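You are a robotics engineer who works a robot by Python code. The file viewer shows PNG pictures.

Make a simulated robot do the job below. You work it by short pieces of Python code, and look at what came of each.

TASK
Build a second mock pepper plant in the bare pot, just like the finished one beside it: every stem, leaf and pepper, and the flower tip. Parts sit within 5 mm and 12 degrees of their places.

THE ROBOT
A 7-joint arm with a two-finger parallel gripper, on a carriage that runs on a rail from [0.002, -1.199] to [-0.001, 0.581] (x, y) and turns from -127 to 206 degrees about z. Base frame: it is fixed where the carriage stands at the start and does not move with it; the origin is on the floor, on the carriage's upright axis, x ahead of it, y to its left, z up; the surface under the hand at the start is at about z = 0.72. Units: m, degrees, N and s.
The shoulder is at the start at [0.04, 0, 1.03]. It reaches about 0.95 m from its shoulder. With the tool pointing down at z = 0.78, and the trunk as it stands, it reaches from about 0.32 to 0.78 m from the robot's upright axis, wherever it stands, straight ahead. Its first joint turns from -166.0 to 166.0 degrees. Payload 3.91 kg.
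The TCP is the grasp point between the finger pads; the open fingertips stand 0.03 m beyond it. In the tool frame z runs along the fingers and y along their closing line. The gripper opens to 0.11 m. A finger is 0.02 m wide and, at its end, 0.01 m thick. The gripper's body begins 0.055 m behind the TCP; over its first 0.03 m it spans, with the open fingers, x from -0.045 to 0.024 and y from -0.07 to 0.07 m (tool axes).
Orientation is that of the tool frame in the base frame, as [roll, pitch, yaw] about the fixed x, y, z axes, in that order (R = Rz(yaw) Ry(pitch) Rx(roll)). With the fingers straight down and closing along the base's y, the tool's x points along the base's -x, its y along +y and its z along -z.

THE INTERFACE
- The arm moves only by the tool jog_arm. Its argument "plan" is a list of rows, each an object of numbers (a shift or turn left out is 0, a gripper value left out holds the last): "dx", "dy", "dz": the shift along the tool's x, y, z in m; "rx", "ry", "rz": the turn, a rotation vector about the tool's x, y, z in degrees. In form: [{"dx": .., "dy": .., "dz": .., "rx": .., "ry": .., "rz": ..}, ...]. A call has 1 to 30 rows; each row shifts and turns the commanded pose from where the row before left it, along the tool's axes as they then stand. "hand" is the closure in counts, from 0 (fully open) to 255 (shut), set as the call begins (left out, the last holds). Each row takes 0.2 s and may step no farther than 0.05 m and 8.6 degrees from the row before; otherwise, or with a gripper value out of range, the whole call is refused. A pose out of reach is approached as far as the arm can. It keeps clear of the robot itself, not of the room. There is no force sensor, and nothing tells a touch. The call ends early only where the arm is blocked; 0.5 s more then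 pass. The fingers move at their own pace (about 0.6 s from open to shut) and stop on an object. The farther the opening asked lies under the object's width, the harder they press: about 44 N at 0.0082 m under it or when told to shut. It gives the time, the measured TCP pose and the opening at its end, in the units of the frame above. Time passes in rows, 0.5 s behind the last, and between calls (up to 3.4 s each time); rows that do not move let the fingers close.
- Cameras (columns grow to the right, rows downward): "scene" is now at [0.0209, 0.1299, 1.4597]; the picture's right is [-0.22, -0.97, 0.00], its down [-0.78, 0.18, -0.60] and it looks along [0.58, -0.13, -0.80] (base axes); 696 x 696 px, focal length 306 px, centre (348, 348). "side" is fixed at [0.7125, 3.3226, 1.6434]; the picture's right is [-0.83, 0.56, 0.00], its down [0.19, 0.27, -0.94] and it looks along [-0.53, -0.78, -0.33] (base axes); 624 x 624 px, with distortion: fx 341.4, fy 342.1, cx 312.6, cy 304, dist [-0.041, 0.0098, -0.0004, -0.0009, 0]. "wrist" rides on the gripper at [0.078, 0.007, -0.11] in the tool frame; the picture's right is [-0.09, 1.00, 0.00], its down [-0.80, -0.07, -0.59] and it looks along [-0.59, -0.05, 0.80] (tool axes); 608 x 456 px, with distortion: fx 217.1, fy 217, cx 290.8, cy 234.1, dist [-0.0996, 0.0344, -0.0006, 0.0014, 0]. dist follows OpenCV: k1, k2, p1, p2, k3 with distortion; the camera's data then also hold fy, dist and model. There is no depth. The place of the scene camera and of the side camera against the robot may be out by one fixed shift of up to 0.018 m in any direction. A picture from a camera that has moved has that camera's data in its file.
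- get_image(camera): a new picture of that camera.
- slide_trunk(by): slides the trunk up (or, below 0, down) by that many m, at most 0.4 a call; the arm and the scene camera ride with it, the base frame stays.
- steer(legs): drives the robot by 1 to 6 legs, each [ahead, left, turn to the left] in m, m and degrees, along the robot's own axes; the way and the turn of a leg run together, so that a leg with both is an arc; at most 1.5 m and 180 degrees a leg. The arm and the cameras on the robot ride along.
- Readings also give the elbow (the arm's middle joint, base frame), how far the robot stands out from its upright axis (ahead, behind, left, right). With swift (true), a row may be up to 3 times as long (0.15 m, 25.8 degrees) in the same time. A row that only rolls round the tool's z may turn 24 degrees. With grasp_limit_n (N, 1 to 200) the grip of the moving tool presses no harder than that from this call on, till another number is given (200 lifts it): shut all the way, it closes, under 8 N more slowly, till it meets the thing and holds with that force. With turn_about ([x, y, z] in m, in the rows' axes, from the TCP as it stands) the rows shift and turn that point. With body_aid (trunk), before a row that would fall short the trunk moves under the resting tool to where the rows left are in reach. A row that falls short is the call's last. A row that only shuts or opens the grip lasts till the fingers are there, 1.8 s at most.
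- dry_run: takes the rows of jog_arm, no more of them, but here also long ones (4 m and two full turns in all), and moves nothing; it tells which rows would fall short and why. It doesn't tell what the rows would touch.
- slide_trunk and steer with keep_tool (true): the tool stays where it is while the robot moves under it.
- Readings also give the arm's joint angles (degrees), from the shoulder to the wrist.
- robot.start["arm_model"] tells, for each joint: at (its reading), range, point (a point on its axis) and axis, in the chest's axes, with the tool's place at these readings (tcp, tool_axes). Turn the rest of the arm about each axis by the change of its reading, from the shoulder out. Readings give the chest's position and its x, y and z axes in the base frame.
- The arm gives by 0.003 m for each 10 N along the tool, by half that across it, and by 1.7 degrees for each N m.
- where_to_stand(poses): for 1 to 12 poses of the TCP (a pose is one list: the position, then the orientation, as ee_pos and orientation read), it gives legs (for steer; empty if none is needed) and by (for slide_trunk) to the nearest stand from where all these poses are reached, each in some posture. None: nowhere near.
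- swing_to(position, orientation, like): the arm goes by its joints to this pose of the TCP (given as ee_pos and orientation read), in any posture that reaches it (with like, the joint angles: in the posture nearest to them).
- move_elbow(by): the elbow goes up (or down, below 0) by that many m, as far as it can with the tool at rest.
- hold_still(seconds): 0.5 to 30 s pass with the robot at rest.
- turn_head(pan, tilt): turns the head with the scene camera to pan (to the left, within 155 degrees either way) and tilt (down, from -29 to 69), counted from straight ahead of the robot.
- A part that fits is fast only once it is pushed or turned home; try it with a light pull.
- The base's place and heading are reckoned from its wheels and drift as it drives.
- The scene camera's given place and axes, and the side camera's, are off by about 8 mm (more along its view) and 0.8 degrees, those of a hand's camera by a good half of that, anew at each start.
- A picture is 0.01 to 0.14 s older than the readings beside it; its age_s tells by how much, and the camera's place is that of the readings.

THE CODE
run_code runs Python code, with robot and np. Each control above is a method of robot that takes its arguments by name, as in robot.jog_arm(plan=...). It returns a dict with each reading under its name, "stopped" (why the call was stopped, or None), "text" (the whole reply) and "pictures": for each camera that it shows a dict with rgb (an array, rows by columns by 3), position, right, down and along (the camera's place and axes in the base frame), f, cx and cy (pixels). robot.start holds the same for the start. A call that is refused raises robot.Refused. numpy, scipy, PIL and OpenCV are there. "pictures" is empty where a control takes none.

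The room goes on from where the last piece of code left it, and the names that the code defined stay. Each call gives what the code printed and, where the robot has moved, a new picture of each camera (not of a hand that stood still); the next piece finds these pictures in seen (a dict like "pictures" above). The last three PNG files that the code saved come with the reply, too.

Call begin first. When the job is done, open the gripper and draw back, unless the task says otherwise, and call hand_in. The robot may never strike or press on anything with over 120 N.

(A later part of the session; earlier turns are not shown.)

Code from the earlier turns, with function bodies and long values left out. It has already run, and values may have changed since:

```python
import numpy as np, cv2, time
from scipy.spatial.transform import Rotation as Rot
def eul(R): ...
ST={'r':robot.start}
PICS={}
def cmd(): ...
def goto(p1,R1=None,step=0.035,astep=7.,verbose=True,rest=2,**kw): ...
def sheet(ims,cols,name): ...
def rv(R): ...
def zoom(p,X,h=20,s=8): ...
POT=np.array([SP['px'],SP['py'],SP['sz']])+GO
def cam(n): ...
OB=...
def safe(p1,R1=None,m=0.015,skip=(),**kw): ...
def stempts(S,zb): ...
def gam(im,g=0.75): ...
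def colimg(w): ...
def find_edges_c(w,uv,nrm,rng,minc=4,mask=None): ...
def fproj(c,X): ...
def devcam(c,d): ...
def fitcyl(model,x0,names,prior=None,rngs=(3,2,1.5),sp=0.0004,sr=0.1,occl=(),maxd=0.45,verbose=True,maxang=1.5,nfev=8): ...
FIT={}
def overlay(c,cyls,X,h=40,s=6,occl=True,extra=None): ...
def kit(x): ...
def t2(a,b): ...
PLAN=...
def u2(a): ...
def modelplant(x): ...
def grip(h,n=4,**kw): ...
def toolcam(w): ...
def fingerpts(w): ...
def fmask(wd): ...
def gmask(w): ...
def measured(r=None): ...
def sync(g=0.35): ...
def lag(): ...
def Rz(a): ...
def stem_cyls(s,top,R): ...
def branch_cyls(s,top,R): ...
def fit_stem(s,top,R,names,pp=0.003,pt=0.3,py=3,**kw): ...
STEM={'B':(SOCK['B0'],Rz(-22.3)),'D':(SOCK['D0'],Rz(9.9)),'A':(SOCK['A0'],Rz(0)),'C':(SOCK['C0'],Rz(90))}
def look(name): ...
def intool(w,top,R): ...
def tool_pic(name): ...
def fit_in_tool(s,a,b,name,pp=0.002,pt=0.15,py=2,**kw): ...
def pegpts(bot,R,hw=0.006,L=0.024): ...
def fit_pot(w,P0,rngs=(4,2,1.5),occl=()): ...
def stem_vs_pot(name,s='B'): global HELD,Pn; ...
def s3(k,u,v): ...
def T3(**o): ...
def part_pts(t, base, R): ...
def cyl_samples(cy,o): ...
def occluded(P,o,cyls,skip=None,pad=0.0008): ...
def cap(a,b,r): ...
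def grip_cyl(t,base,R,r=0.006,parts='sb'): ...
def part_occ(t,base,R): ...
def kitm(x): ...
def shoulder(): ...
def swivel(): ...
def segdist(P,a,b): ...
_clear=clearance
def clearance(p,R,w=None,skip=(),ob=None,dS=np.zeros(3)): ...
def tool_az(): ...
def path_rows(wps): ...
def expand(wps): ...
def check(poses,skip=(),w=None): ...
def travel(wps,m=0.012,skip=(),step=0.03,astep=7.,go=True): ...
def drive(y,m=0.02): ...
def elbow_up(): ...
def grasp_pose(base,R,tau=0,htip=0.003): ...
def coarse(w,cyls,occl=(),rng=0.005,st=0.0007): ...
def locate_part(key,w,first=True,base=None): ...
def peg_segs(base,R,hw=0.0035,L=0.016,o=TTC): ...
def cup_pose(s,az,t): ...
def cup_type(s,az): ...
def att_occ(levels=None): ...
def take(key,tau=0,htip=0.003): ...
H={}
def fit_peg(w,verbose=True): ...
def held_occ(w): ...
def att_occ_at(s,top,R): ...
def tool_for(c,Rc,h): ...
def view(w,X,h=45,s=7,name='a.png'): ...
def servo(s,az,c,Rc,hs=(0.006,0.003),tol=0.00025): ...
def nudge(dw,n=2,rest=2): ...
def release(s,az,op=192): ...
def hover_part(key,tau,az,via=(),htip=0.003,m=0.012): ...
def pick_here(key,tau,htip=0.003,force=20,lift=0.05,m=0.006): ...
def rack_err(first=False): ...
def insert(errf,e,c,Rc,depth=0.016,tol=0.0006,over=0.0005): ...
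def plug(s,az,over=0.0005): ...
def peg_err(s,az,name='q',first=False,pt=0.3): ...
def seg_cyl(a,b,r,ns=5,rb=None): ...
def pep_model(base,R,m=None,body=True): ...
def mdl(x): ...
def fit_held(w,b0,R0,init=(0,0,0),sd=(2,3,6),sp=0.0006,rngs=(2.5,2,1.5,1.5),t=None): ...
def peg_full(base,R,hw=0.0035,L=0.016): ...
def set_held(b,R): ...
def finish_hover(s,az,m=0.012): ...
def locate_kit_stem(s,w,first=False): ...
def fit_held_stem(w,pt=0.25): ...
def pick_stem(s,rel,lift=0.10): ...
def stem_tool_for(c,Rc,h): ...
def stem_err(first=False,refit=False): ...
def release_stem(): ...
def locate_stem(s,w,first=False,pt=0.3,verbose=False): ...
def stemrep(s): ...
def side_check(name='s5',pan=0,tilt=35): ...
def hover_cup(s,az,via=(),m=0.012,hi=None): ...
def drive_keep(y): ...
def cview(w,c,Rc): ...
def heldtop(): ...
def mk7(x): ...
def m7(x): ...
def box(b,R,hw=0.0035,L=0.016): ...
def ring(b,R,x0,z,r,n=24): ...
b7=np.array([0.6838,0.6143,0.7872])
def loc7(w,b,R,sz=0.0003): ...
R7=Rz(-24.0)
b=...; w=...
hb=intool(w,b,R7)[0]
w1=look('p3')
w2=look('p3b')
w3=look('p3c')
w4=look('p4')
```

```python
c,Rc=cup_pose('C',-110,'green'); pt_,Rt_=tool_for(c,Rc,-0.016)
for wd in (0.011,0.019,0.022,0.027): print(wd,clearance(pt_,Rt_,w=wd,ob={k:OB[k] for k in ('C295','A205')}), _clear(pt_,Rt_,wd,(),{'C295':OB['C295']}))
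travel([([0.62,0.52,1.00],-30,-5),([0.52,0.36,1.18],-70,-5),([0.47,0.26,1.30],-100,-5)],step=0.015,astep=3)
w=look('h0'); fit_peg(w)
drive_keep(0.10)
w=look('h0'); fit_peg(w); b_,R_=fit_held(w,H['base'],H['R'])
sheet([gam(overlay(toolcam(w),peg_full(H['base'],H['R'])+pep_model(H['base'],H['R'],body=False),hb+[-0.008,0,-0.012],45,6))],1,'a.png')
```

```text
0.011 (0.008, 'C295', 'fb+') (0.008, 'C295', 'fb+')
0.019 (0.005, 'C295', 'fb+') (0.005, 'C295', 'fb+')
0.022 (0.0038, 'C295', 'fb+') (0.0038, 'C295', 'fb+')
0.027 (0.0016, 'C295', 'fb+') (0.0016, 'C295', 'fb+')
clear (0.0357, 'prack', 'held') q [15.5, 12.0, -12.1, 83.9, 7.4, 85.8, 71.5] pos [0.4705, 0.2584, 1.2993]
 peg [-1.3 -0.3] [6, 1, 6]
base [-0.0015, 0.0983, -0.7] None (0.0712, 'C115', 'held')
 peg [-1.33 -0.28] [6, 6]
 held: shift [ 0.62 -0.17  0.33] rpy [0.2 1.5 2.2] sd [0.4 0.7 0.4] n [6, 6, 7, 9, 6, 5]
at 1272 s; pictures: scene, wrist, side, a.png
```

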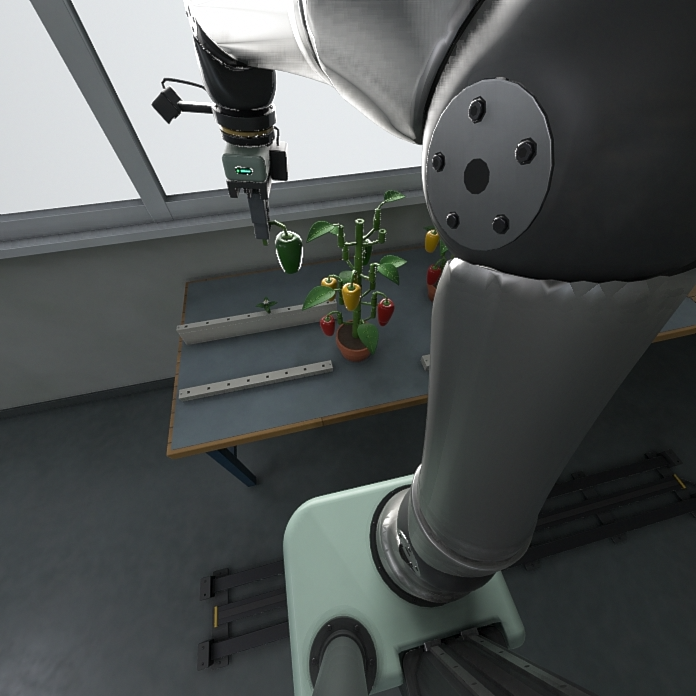

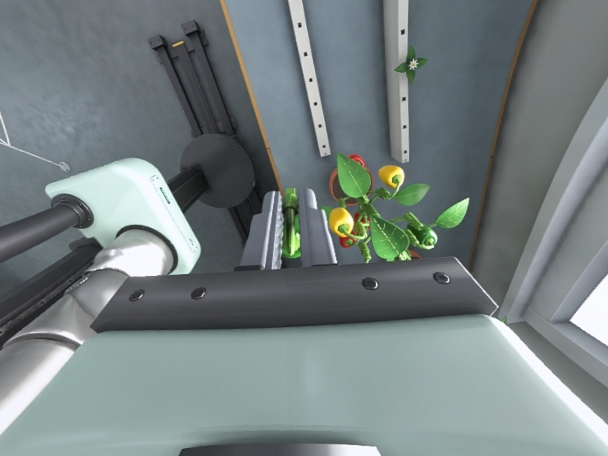

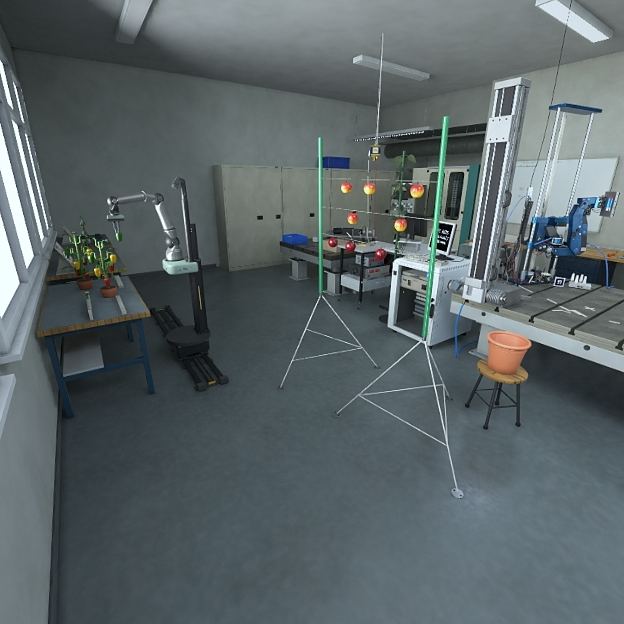

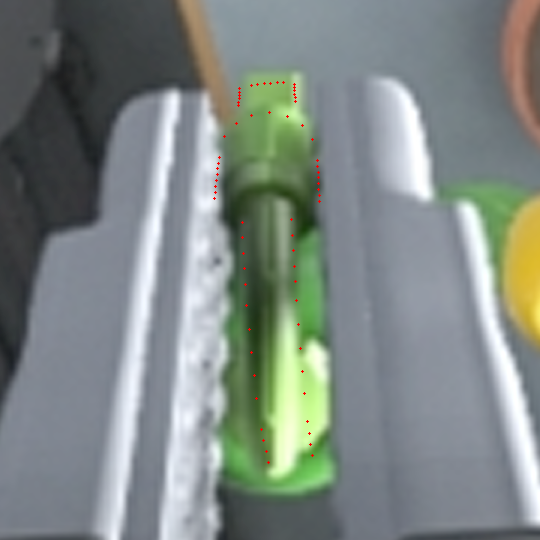

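```python
travel([([0.47,0.24,1.30],-90,-5)],step=0.01,astep=2)
w=look('h0'); fit_peg(w); ims=[]
for init in (0,4,8):
    b_,R_=fit_held(w,H['base'],H['R'],init=(0,init,0),sd=(0.5,3,3),sp=0.001)
    ims.append(gam(overlay(toolcam(w),peg_full(b_,R_)+pep_model(b_,R_,body=False),hb+[-0.008,0,-0.012],45,6)))
sheet(ims+[gam(zoom(toolcam(PICS['p4']),hb+[-0.008,0,-0.012],45,6)),gam(zoom(toolcam(w),hb+[-0.008,0,-0.012],45,6))],3,'a.png')
w=side_check(pan=10,tilt=25)
```

```text
clear (0.0594, 'C115', 'held') q [-10.7, 7.3, 6.9, 89.7, 4.1, 81.5, 106.2] pos [0.4701, 0.2387, 1.3006]
 peg [-1.26  0.19] [6, 6, 6]
 held: shift [-0.33 -0.19  0.41] rpy [0.5 3.6 2. ] sd [0.3 0.8 0.4] n [6, 6, 6, 6, 9, 6, 6]
 held: shift [-0.5  -0.28  0.3 ] rpy [0.8 4.2 2. ] sd [0.3 0.8 0.4] n [6, 6, 6, 5, 7, 6, 4]
 held: shift [-0.59 -0.29  0.29] rpy [0.8 4.5 2. ] sd [0.3 0.8 0.5] n [6, 6, 6, 5, 7, 6, 4]
[[374.0, 312.0], [384.0, 267.0], [394.0, 221.0], [259.0, 292.0], [268.0, 247.0], [277.0, 201.0], [333.0, 436.0], [292.0, 431.0], [451.0, 277.0], [528.0, 321.0], [534.0, 388.0], [526.0, 490.0], [514.0, 578.0], [499.0, 689.0]]
at 1276 s; pictures: scene, wrist, side, a.png, b.png
```

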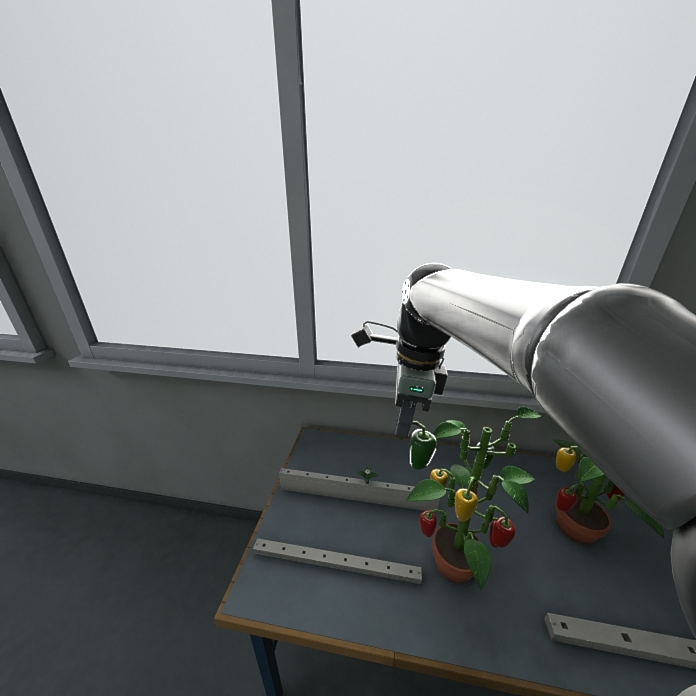

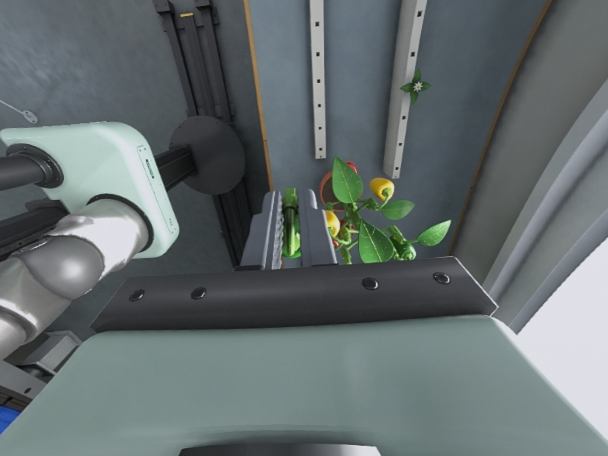

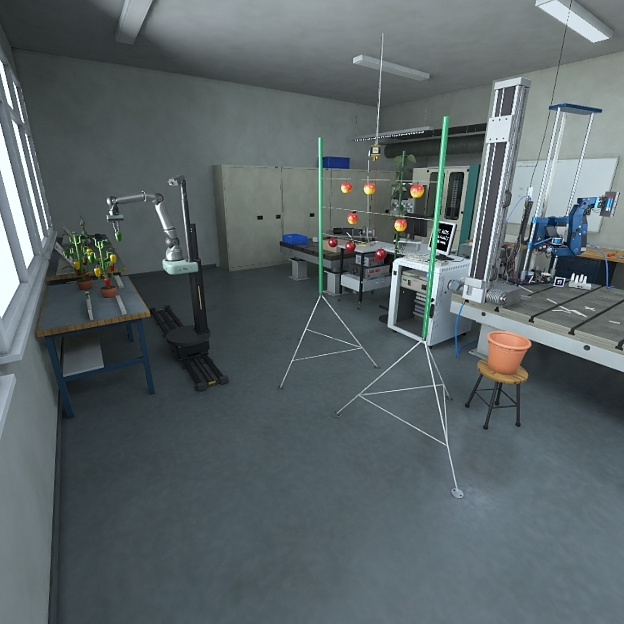

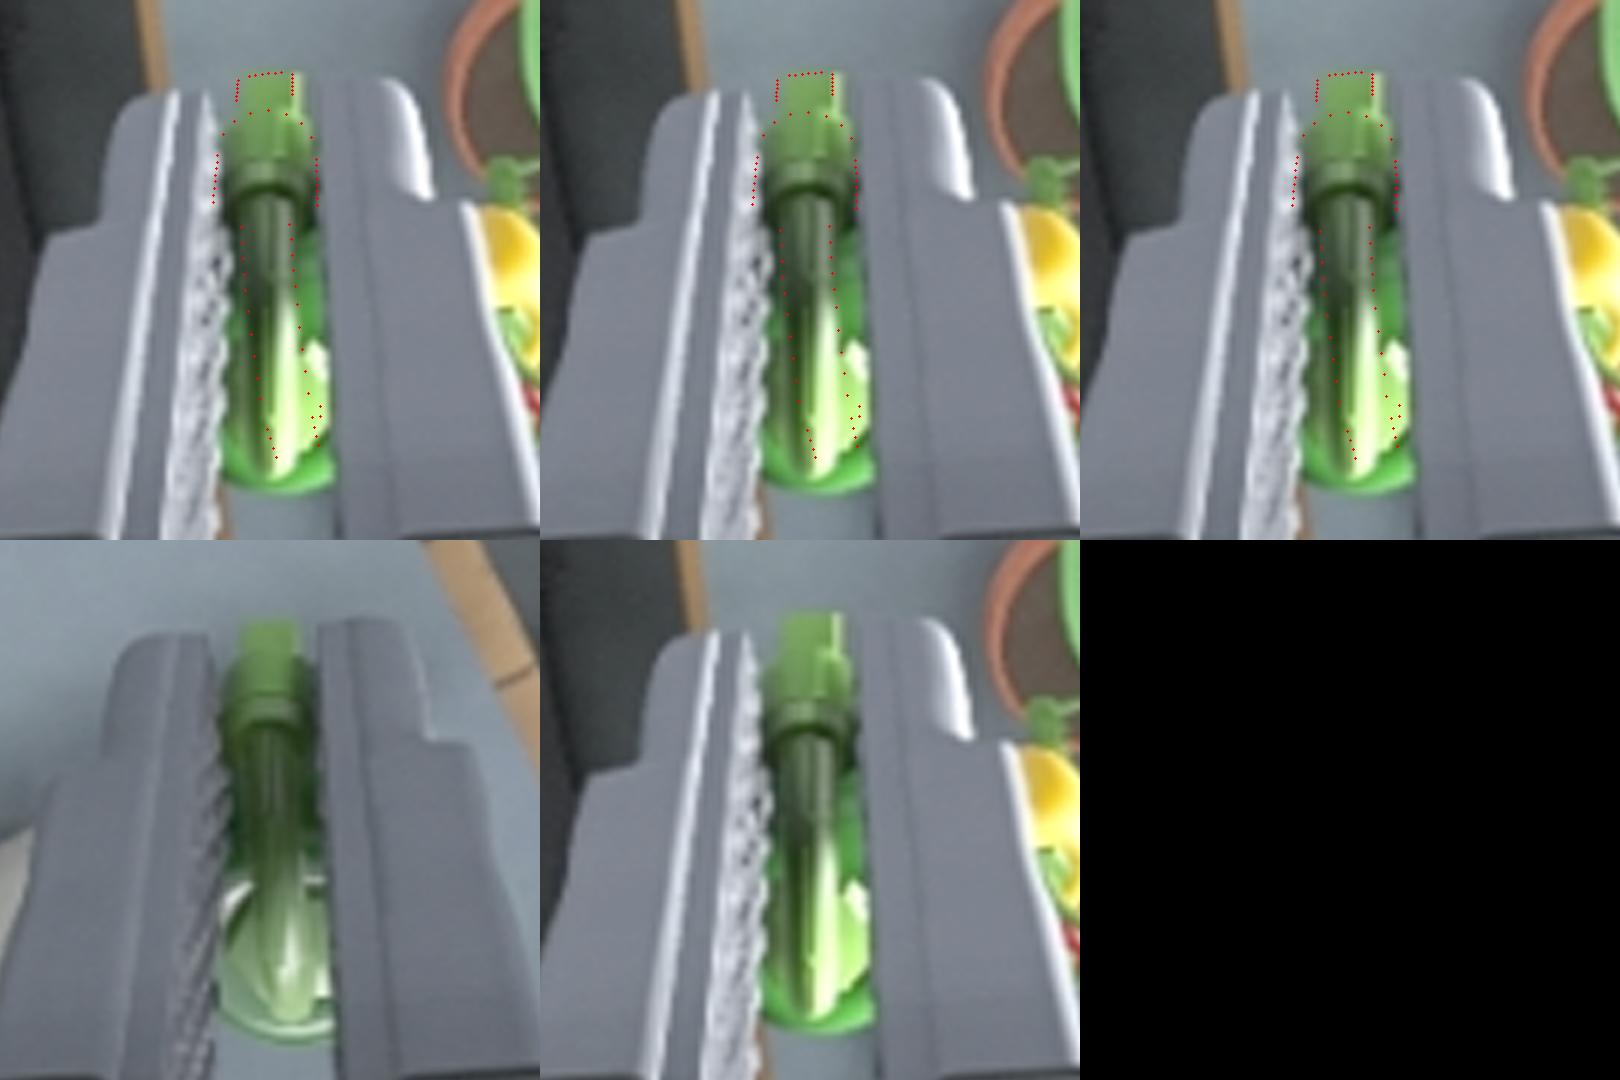

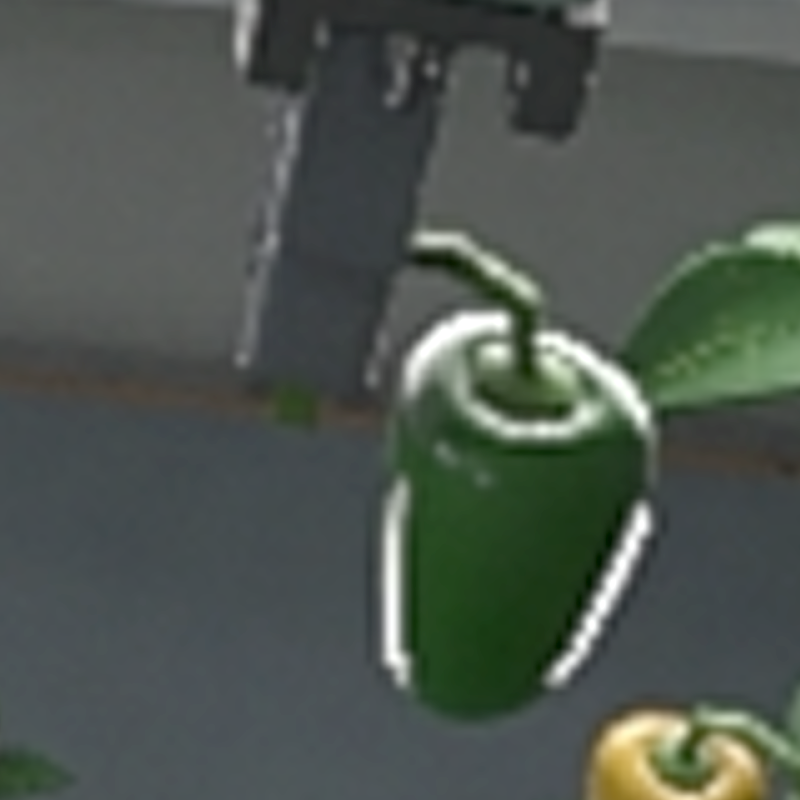

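```python
H0=dict(H)
cc=np.array([0,0,0.008]); Rn=H['R']@Rot.from_euler('xyz',(0,3.8,-2.5),degrees=True).as_matrix(); bn=H['base']+H['R']@cc-Rn@cc+[-0.0003,0.0001,0.0003]
set_held(bn,Rn); w=look('h0'); H['base']=fit_peg(w); H['base'][1]=0.0; H['tau']=1.2
im0=gam(overlay(toolcam(w),peg_full(H['base'],H['R'])+pep_model(H['base'],H['R'],body=False),hb+[-0.008,0,-0.012],45,6))
c,Rc=cup_pose('C',-110,'green'); pt_,Rt_=tool_for(c,Rc,0.022); print(pt_,eul(Rt_))
travel([([0.45,0.10,1.31],-107.5,-1.2),([0.50,0.01,1.31],-107.5,-1.2),(np.r_[pt_[:2],1.30],-107.5,-1.2)],step=0.01,astep=2)
w=look('h1'); b1=fit_peg(w)
sheet([im0,gam(overlay(toolcam(w),peg_full(H['base'],H['R'])+pep_model(H['base'],H['R'],body=False),hb+[-0.008,0,-0.012],45,6))],2,'a.png')
```

```text
peg [ 0.01 -0.19] [6, 6, 6]
[0.588  0.0126 1.2348] [-179.7953   -1.7354   73.1263]
clear (0.0337, 'C295', 'held') q [4.5, 25.0, -6.4, 65.2, 3.8, 89.9, 96.3] pos [0.5882, 0.0108, 1.2992]
 peg [-0.07  0.65] [6, 6, 6]
at 1284 s; pictures: scene, wrist, side, a.png
```

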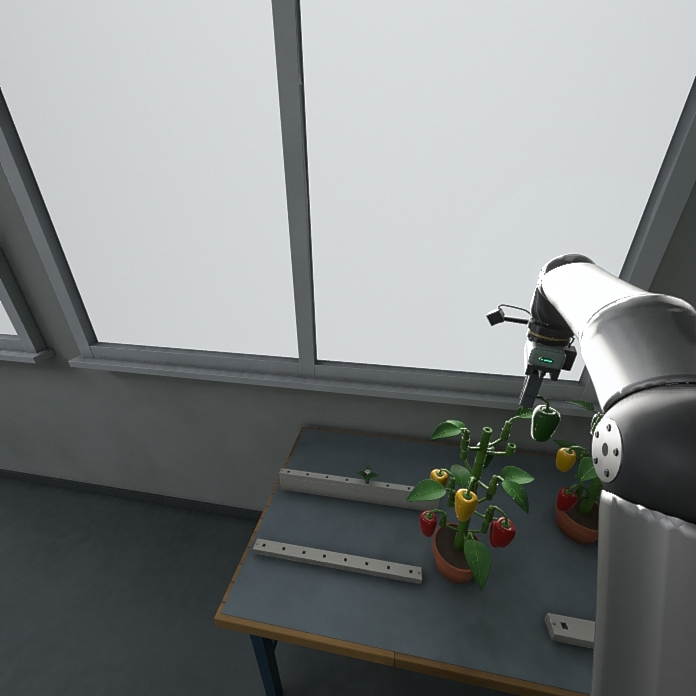

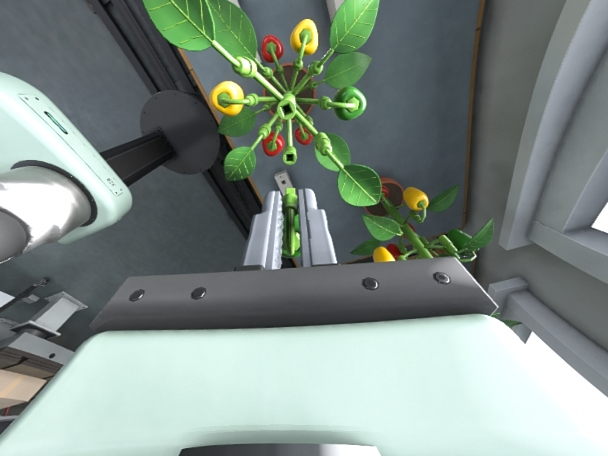

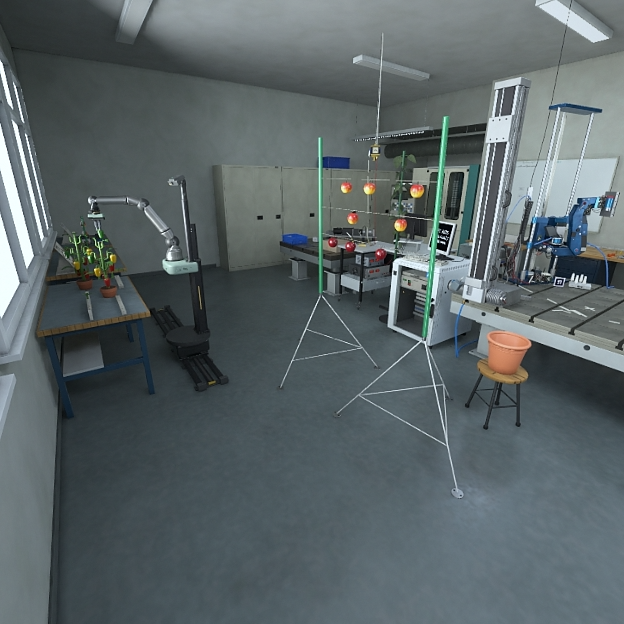

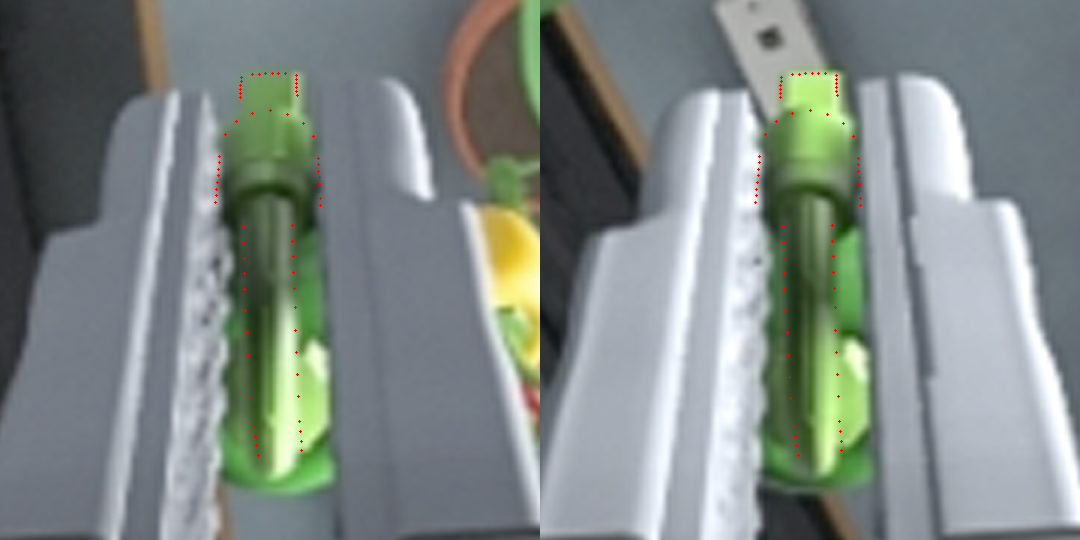

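```python
H['base'][1]=0.0002
finish_hover('C',-110,m=0.008)
e,c,Rc,w=peg_err('C',-110,first=True); fit_peg(w)
sheet([view(w,c,60,6,None)],1,'a.png')
```

```text
e [-1.5, -0.4, 20.8] [0.4, -0.1, -0.4]; peg [-0.66  0.53] [6, 4, 6]
at 1286 s; pictures: scene, wrist, side, a.png
```

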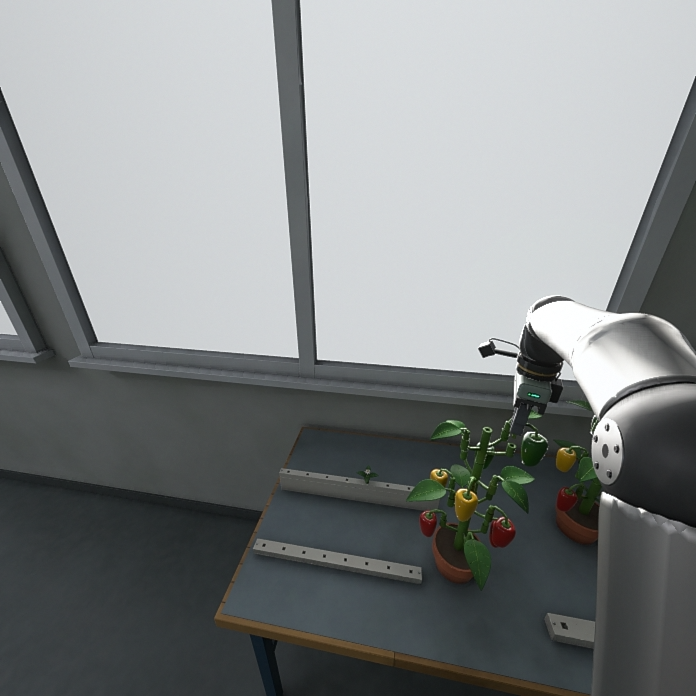

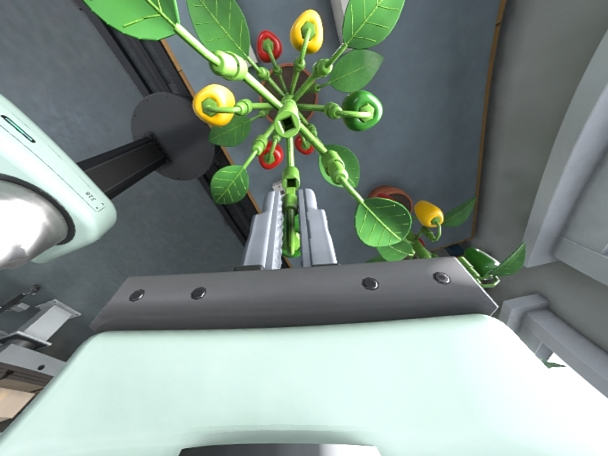

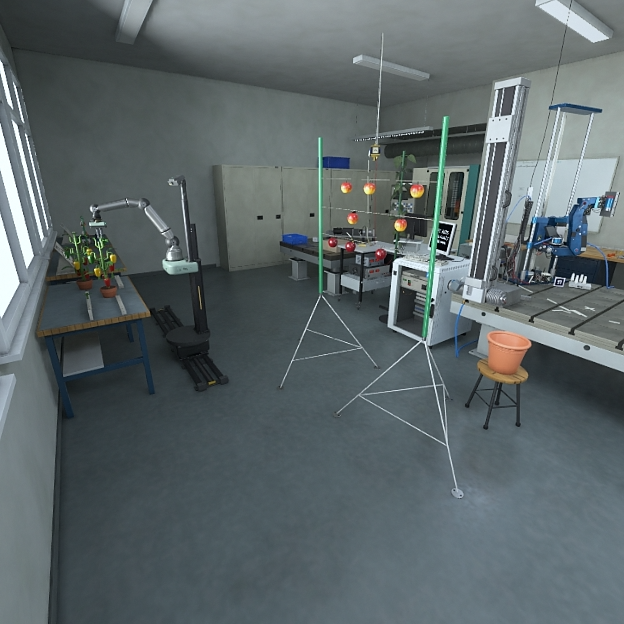

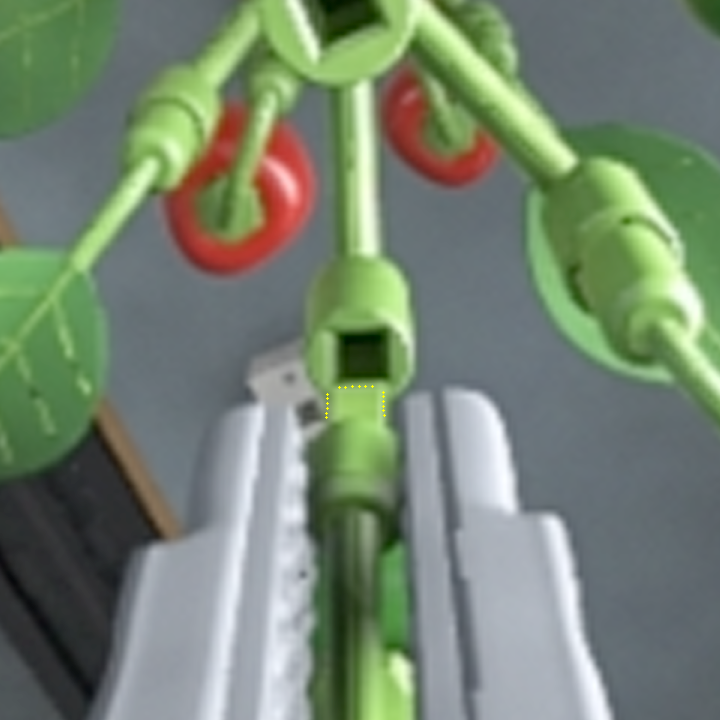

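```python
s,az='C',-110
e,c,Rc,w=peg_err(s,az)
e,c,Rc,w=insert(lambda:peg_err(s,az),e,c,Rc,over=0.0005); im0=view(w,c,40,8,None)
print((STEM[s][0]-POT-[0,0,PLAN[s]['z']])*1e3, rv(STEM[s][1]))
sheet([im0],1,'a.png')
```

```text
e [-1.8, -0.4, 21.7] [0.3, -0.3, -0.5]; e [-0.4, -0.7, 7.8] [-0.5, 0.3, 0.1]; e [1.0, 0.3, 5.3] [-0.0, 0.3, 0.2]; e [0.2, -0.1, 1.8] [-0.2, 0.4, 0.1]; e [0.0, 0.3, -0.4] [-0.3, 0.1, -0.0]; e [0.2, -0.1, -3.9] [0.2, 0.4, -0.3]; e [0.2, -0.2, -7.4] [0.2, 0.5, -0.4]; e [0.3, -0.2, -13.2] [-0.1, -0.0, -0.5]; e [0.1, -0.2, -14.3] [0.2, 0.7, -0.4]; e [0.2, -0.2, -14.5] [-0.3, -0.1, -0.2]; final depth 14.5
[ 1.5826 -1.1064  0.279 ] [ 0.4639 -0.8414  0.8244]
at 1295 s; pictures: scene, wrist, side, a.png
```

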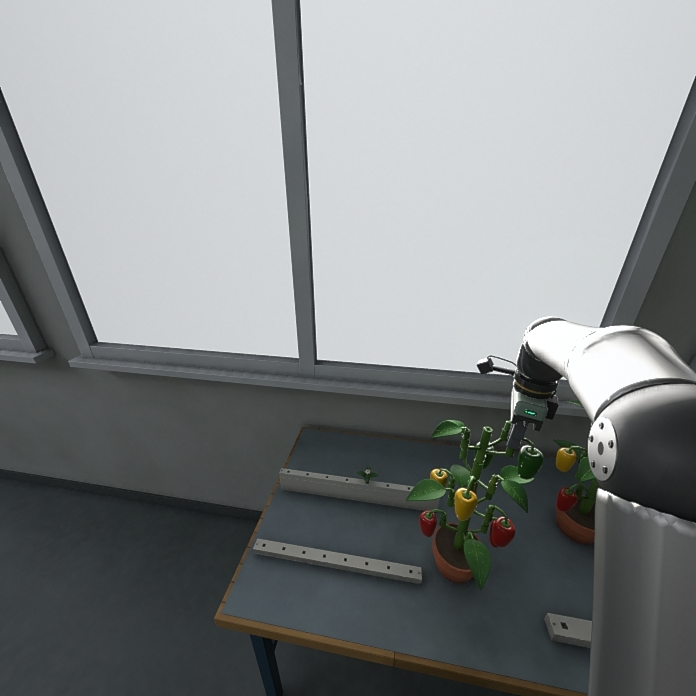

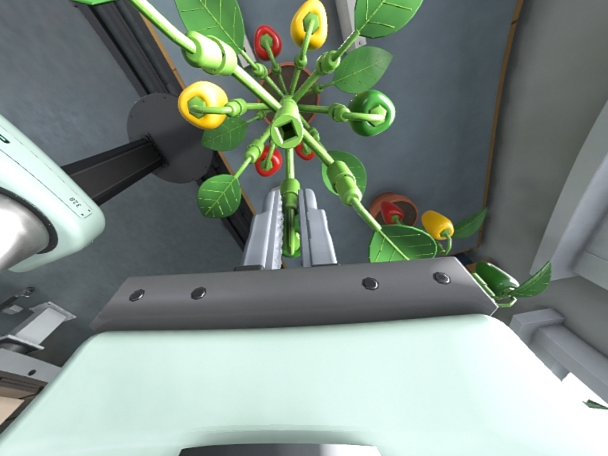

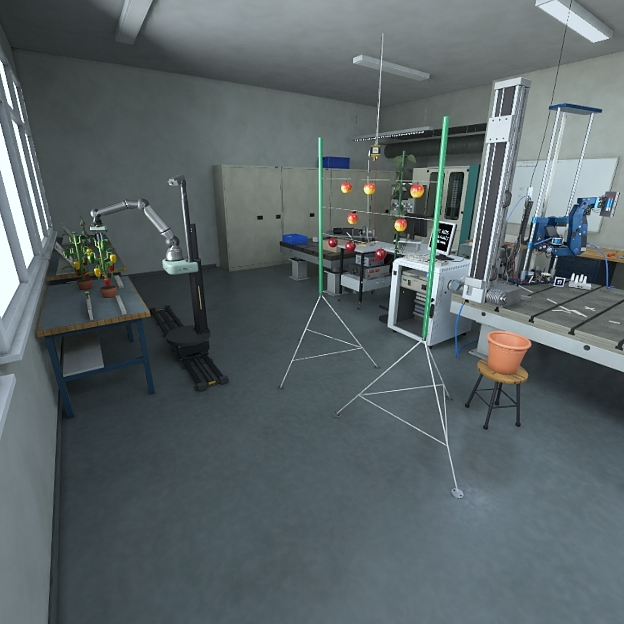

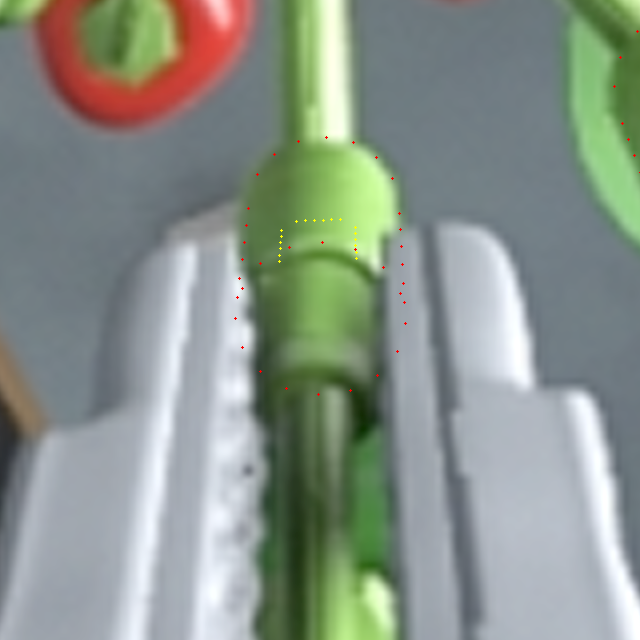

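```python
nudge(Rc[:,2]*-0.0015); e,c,Rc,w=peg_err(s,az); im1=view(w,c,22,10,None)
print((STEM[s][0]-POT-[0,0,PLAN[s]['z']])*1e3, rv(STEM[s][1]))
release(s,az,op=210); w=look('r1'); im2=gam(zoom(cam(w),c,22,10))
goto(cmd()[0]+[0,0,0.06],step=0.008,verbose=False); w=look('r2'); locate_stem(s,w)
b,R=cup_pose(s,az,'green'); print('stem now',((STEM[s][0]-POT-[0,0,PLAN[s]['z']])*1e3).round(1),rv(STEM[s][1]).round(2))
sheet([im1,im2,gam(overlay(cam(w),[grip_cyl('green',b,R,0.0056)],b,22,10))],3,'a.png')
```

```text
e [0.4, -0.1, -15.5] [-0.1, -0.2, 0.2];[ 1.9513 -1.0695  0.9635] [ 0.6155 -0.7237  0.4637]
open 0.0193
stem now [ 2.4 -1.7  0.7] [-0.4   0.42 -1.29]
at 1299 s; pictures: scene, wrist, side, a.png
```

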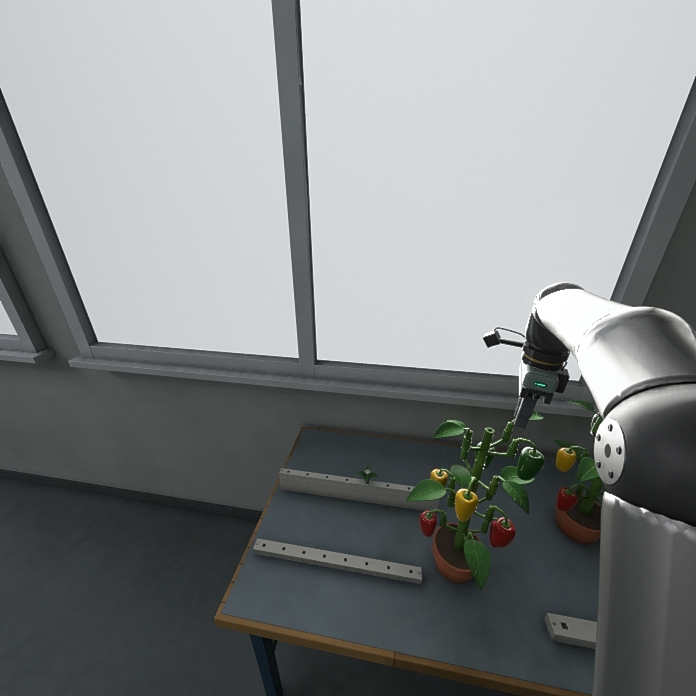

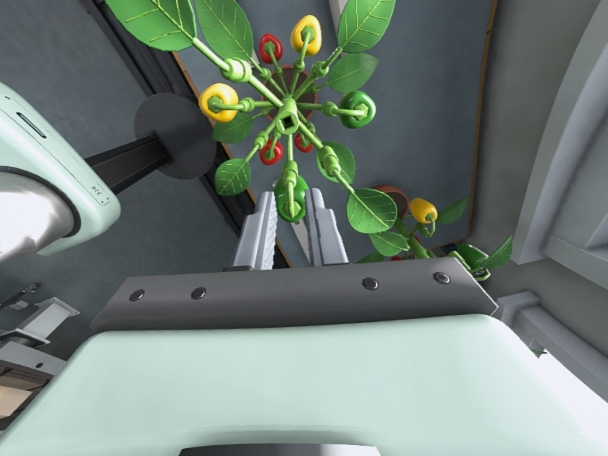

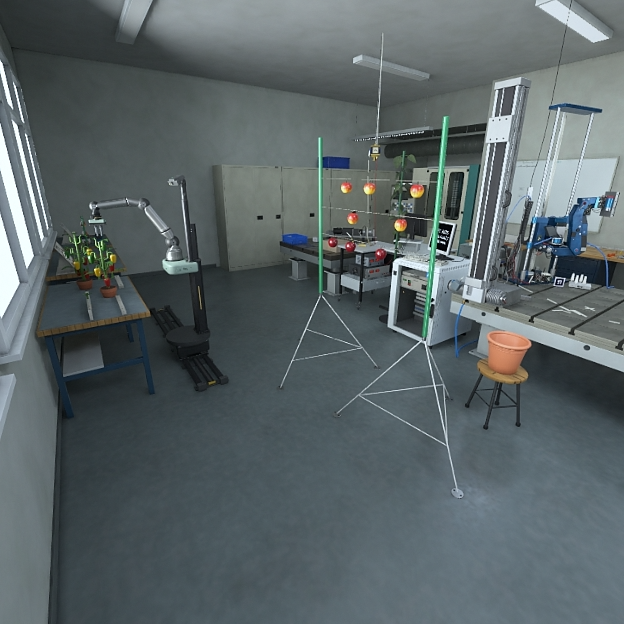

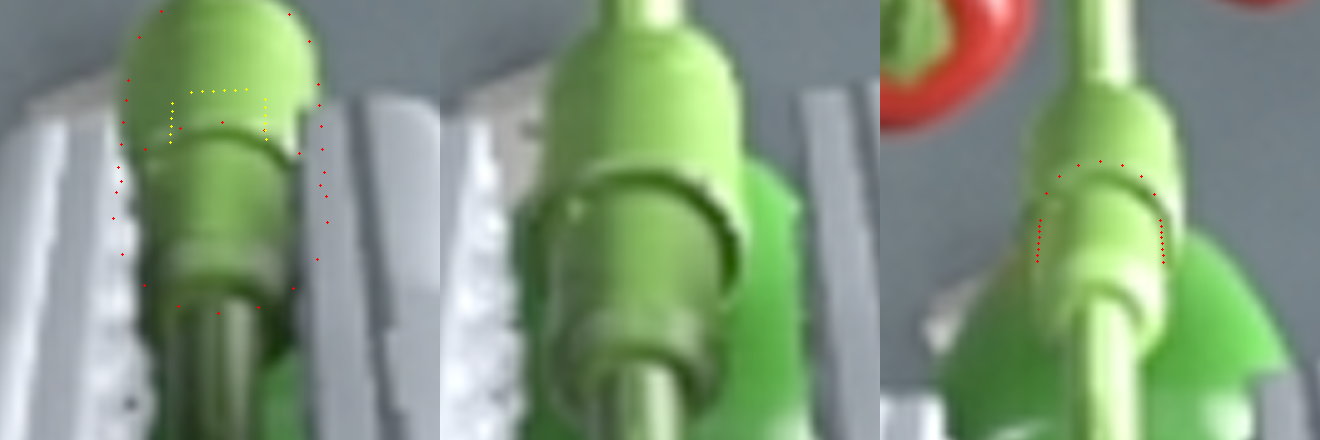

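```python
STEM['C']=(POT+[0.001,-0.003,0.39],Rz(0.5))
for k in range(2):
    locate_stem('C',w,k==0,0.6); print('stem now',((STEM[s][0]-POT-[0,0,PLAN[s]['z']])*1e3).round(1),rv(STEM[s][1]).round(2),[len(m[1]) for m in FIT['MM'][0]])
im0=gam(overlay(cam(w),stem_cyls('C',*STEM['C']),STEM['C'][0]+[-0.005,-0.012,-0.01],80,5))
safe(cmd()[0]+[0,0,0.03],verbose=False); grip(0,4)
travel([([0.56,0.06,1.30],-20,10),([0.55,0.06,1.27],0,25)])
w=look('t1'); locate_stem('C',w,True,0.6); print('stem now',((STEM[s][0]-POT-[0,0,PLAN[s]['z']])*1e3).round(1),rv(STEM[s][1]).round(2),[len(m[1]) for m in FIT['MM'][0]])
sheet([im0,gam(overlay(cam(w),stem_cyls('C',*STEM['C']),STEM['C'][0]+[0,0,-0.03],80,5))],2,'a.png')
```

```text
stem now [-0.7 -3.9  1.2] [ 1.25 -1.46  0.55] [36, 23, 25, 26]
stem now [-0.4 -3.9  1.3] [ 1.27 -1.06  0.54] [40, 21, 23, 25]
clear (0.0305, 'C115', 'fing+') q [10.9, 4.6, 7.2, 100.5, 1.6, 50.1, -5.2] pos [0.5511, 0.0596, 1.2703]
stem now [ 2.2 -4.1 -0.7] [ 1.57 -0.08  0.48] [45, 27, 26, 21]
at 1306 s; pictures: scene, wrist, side, a.png
```

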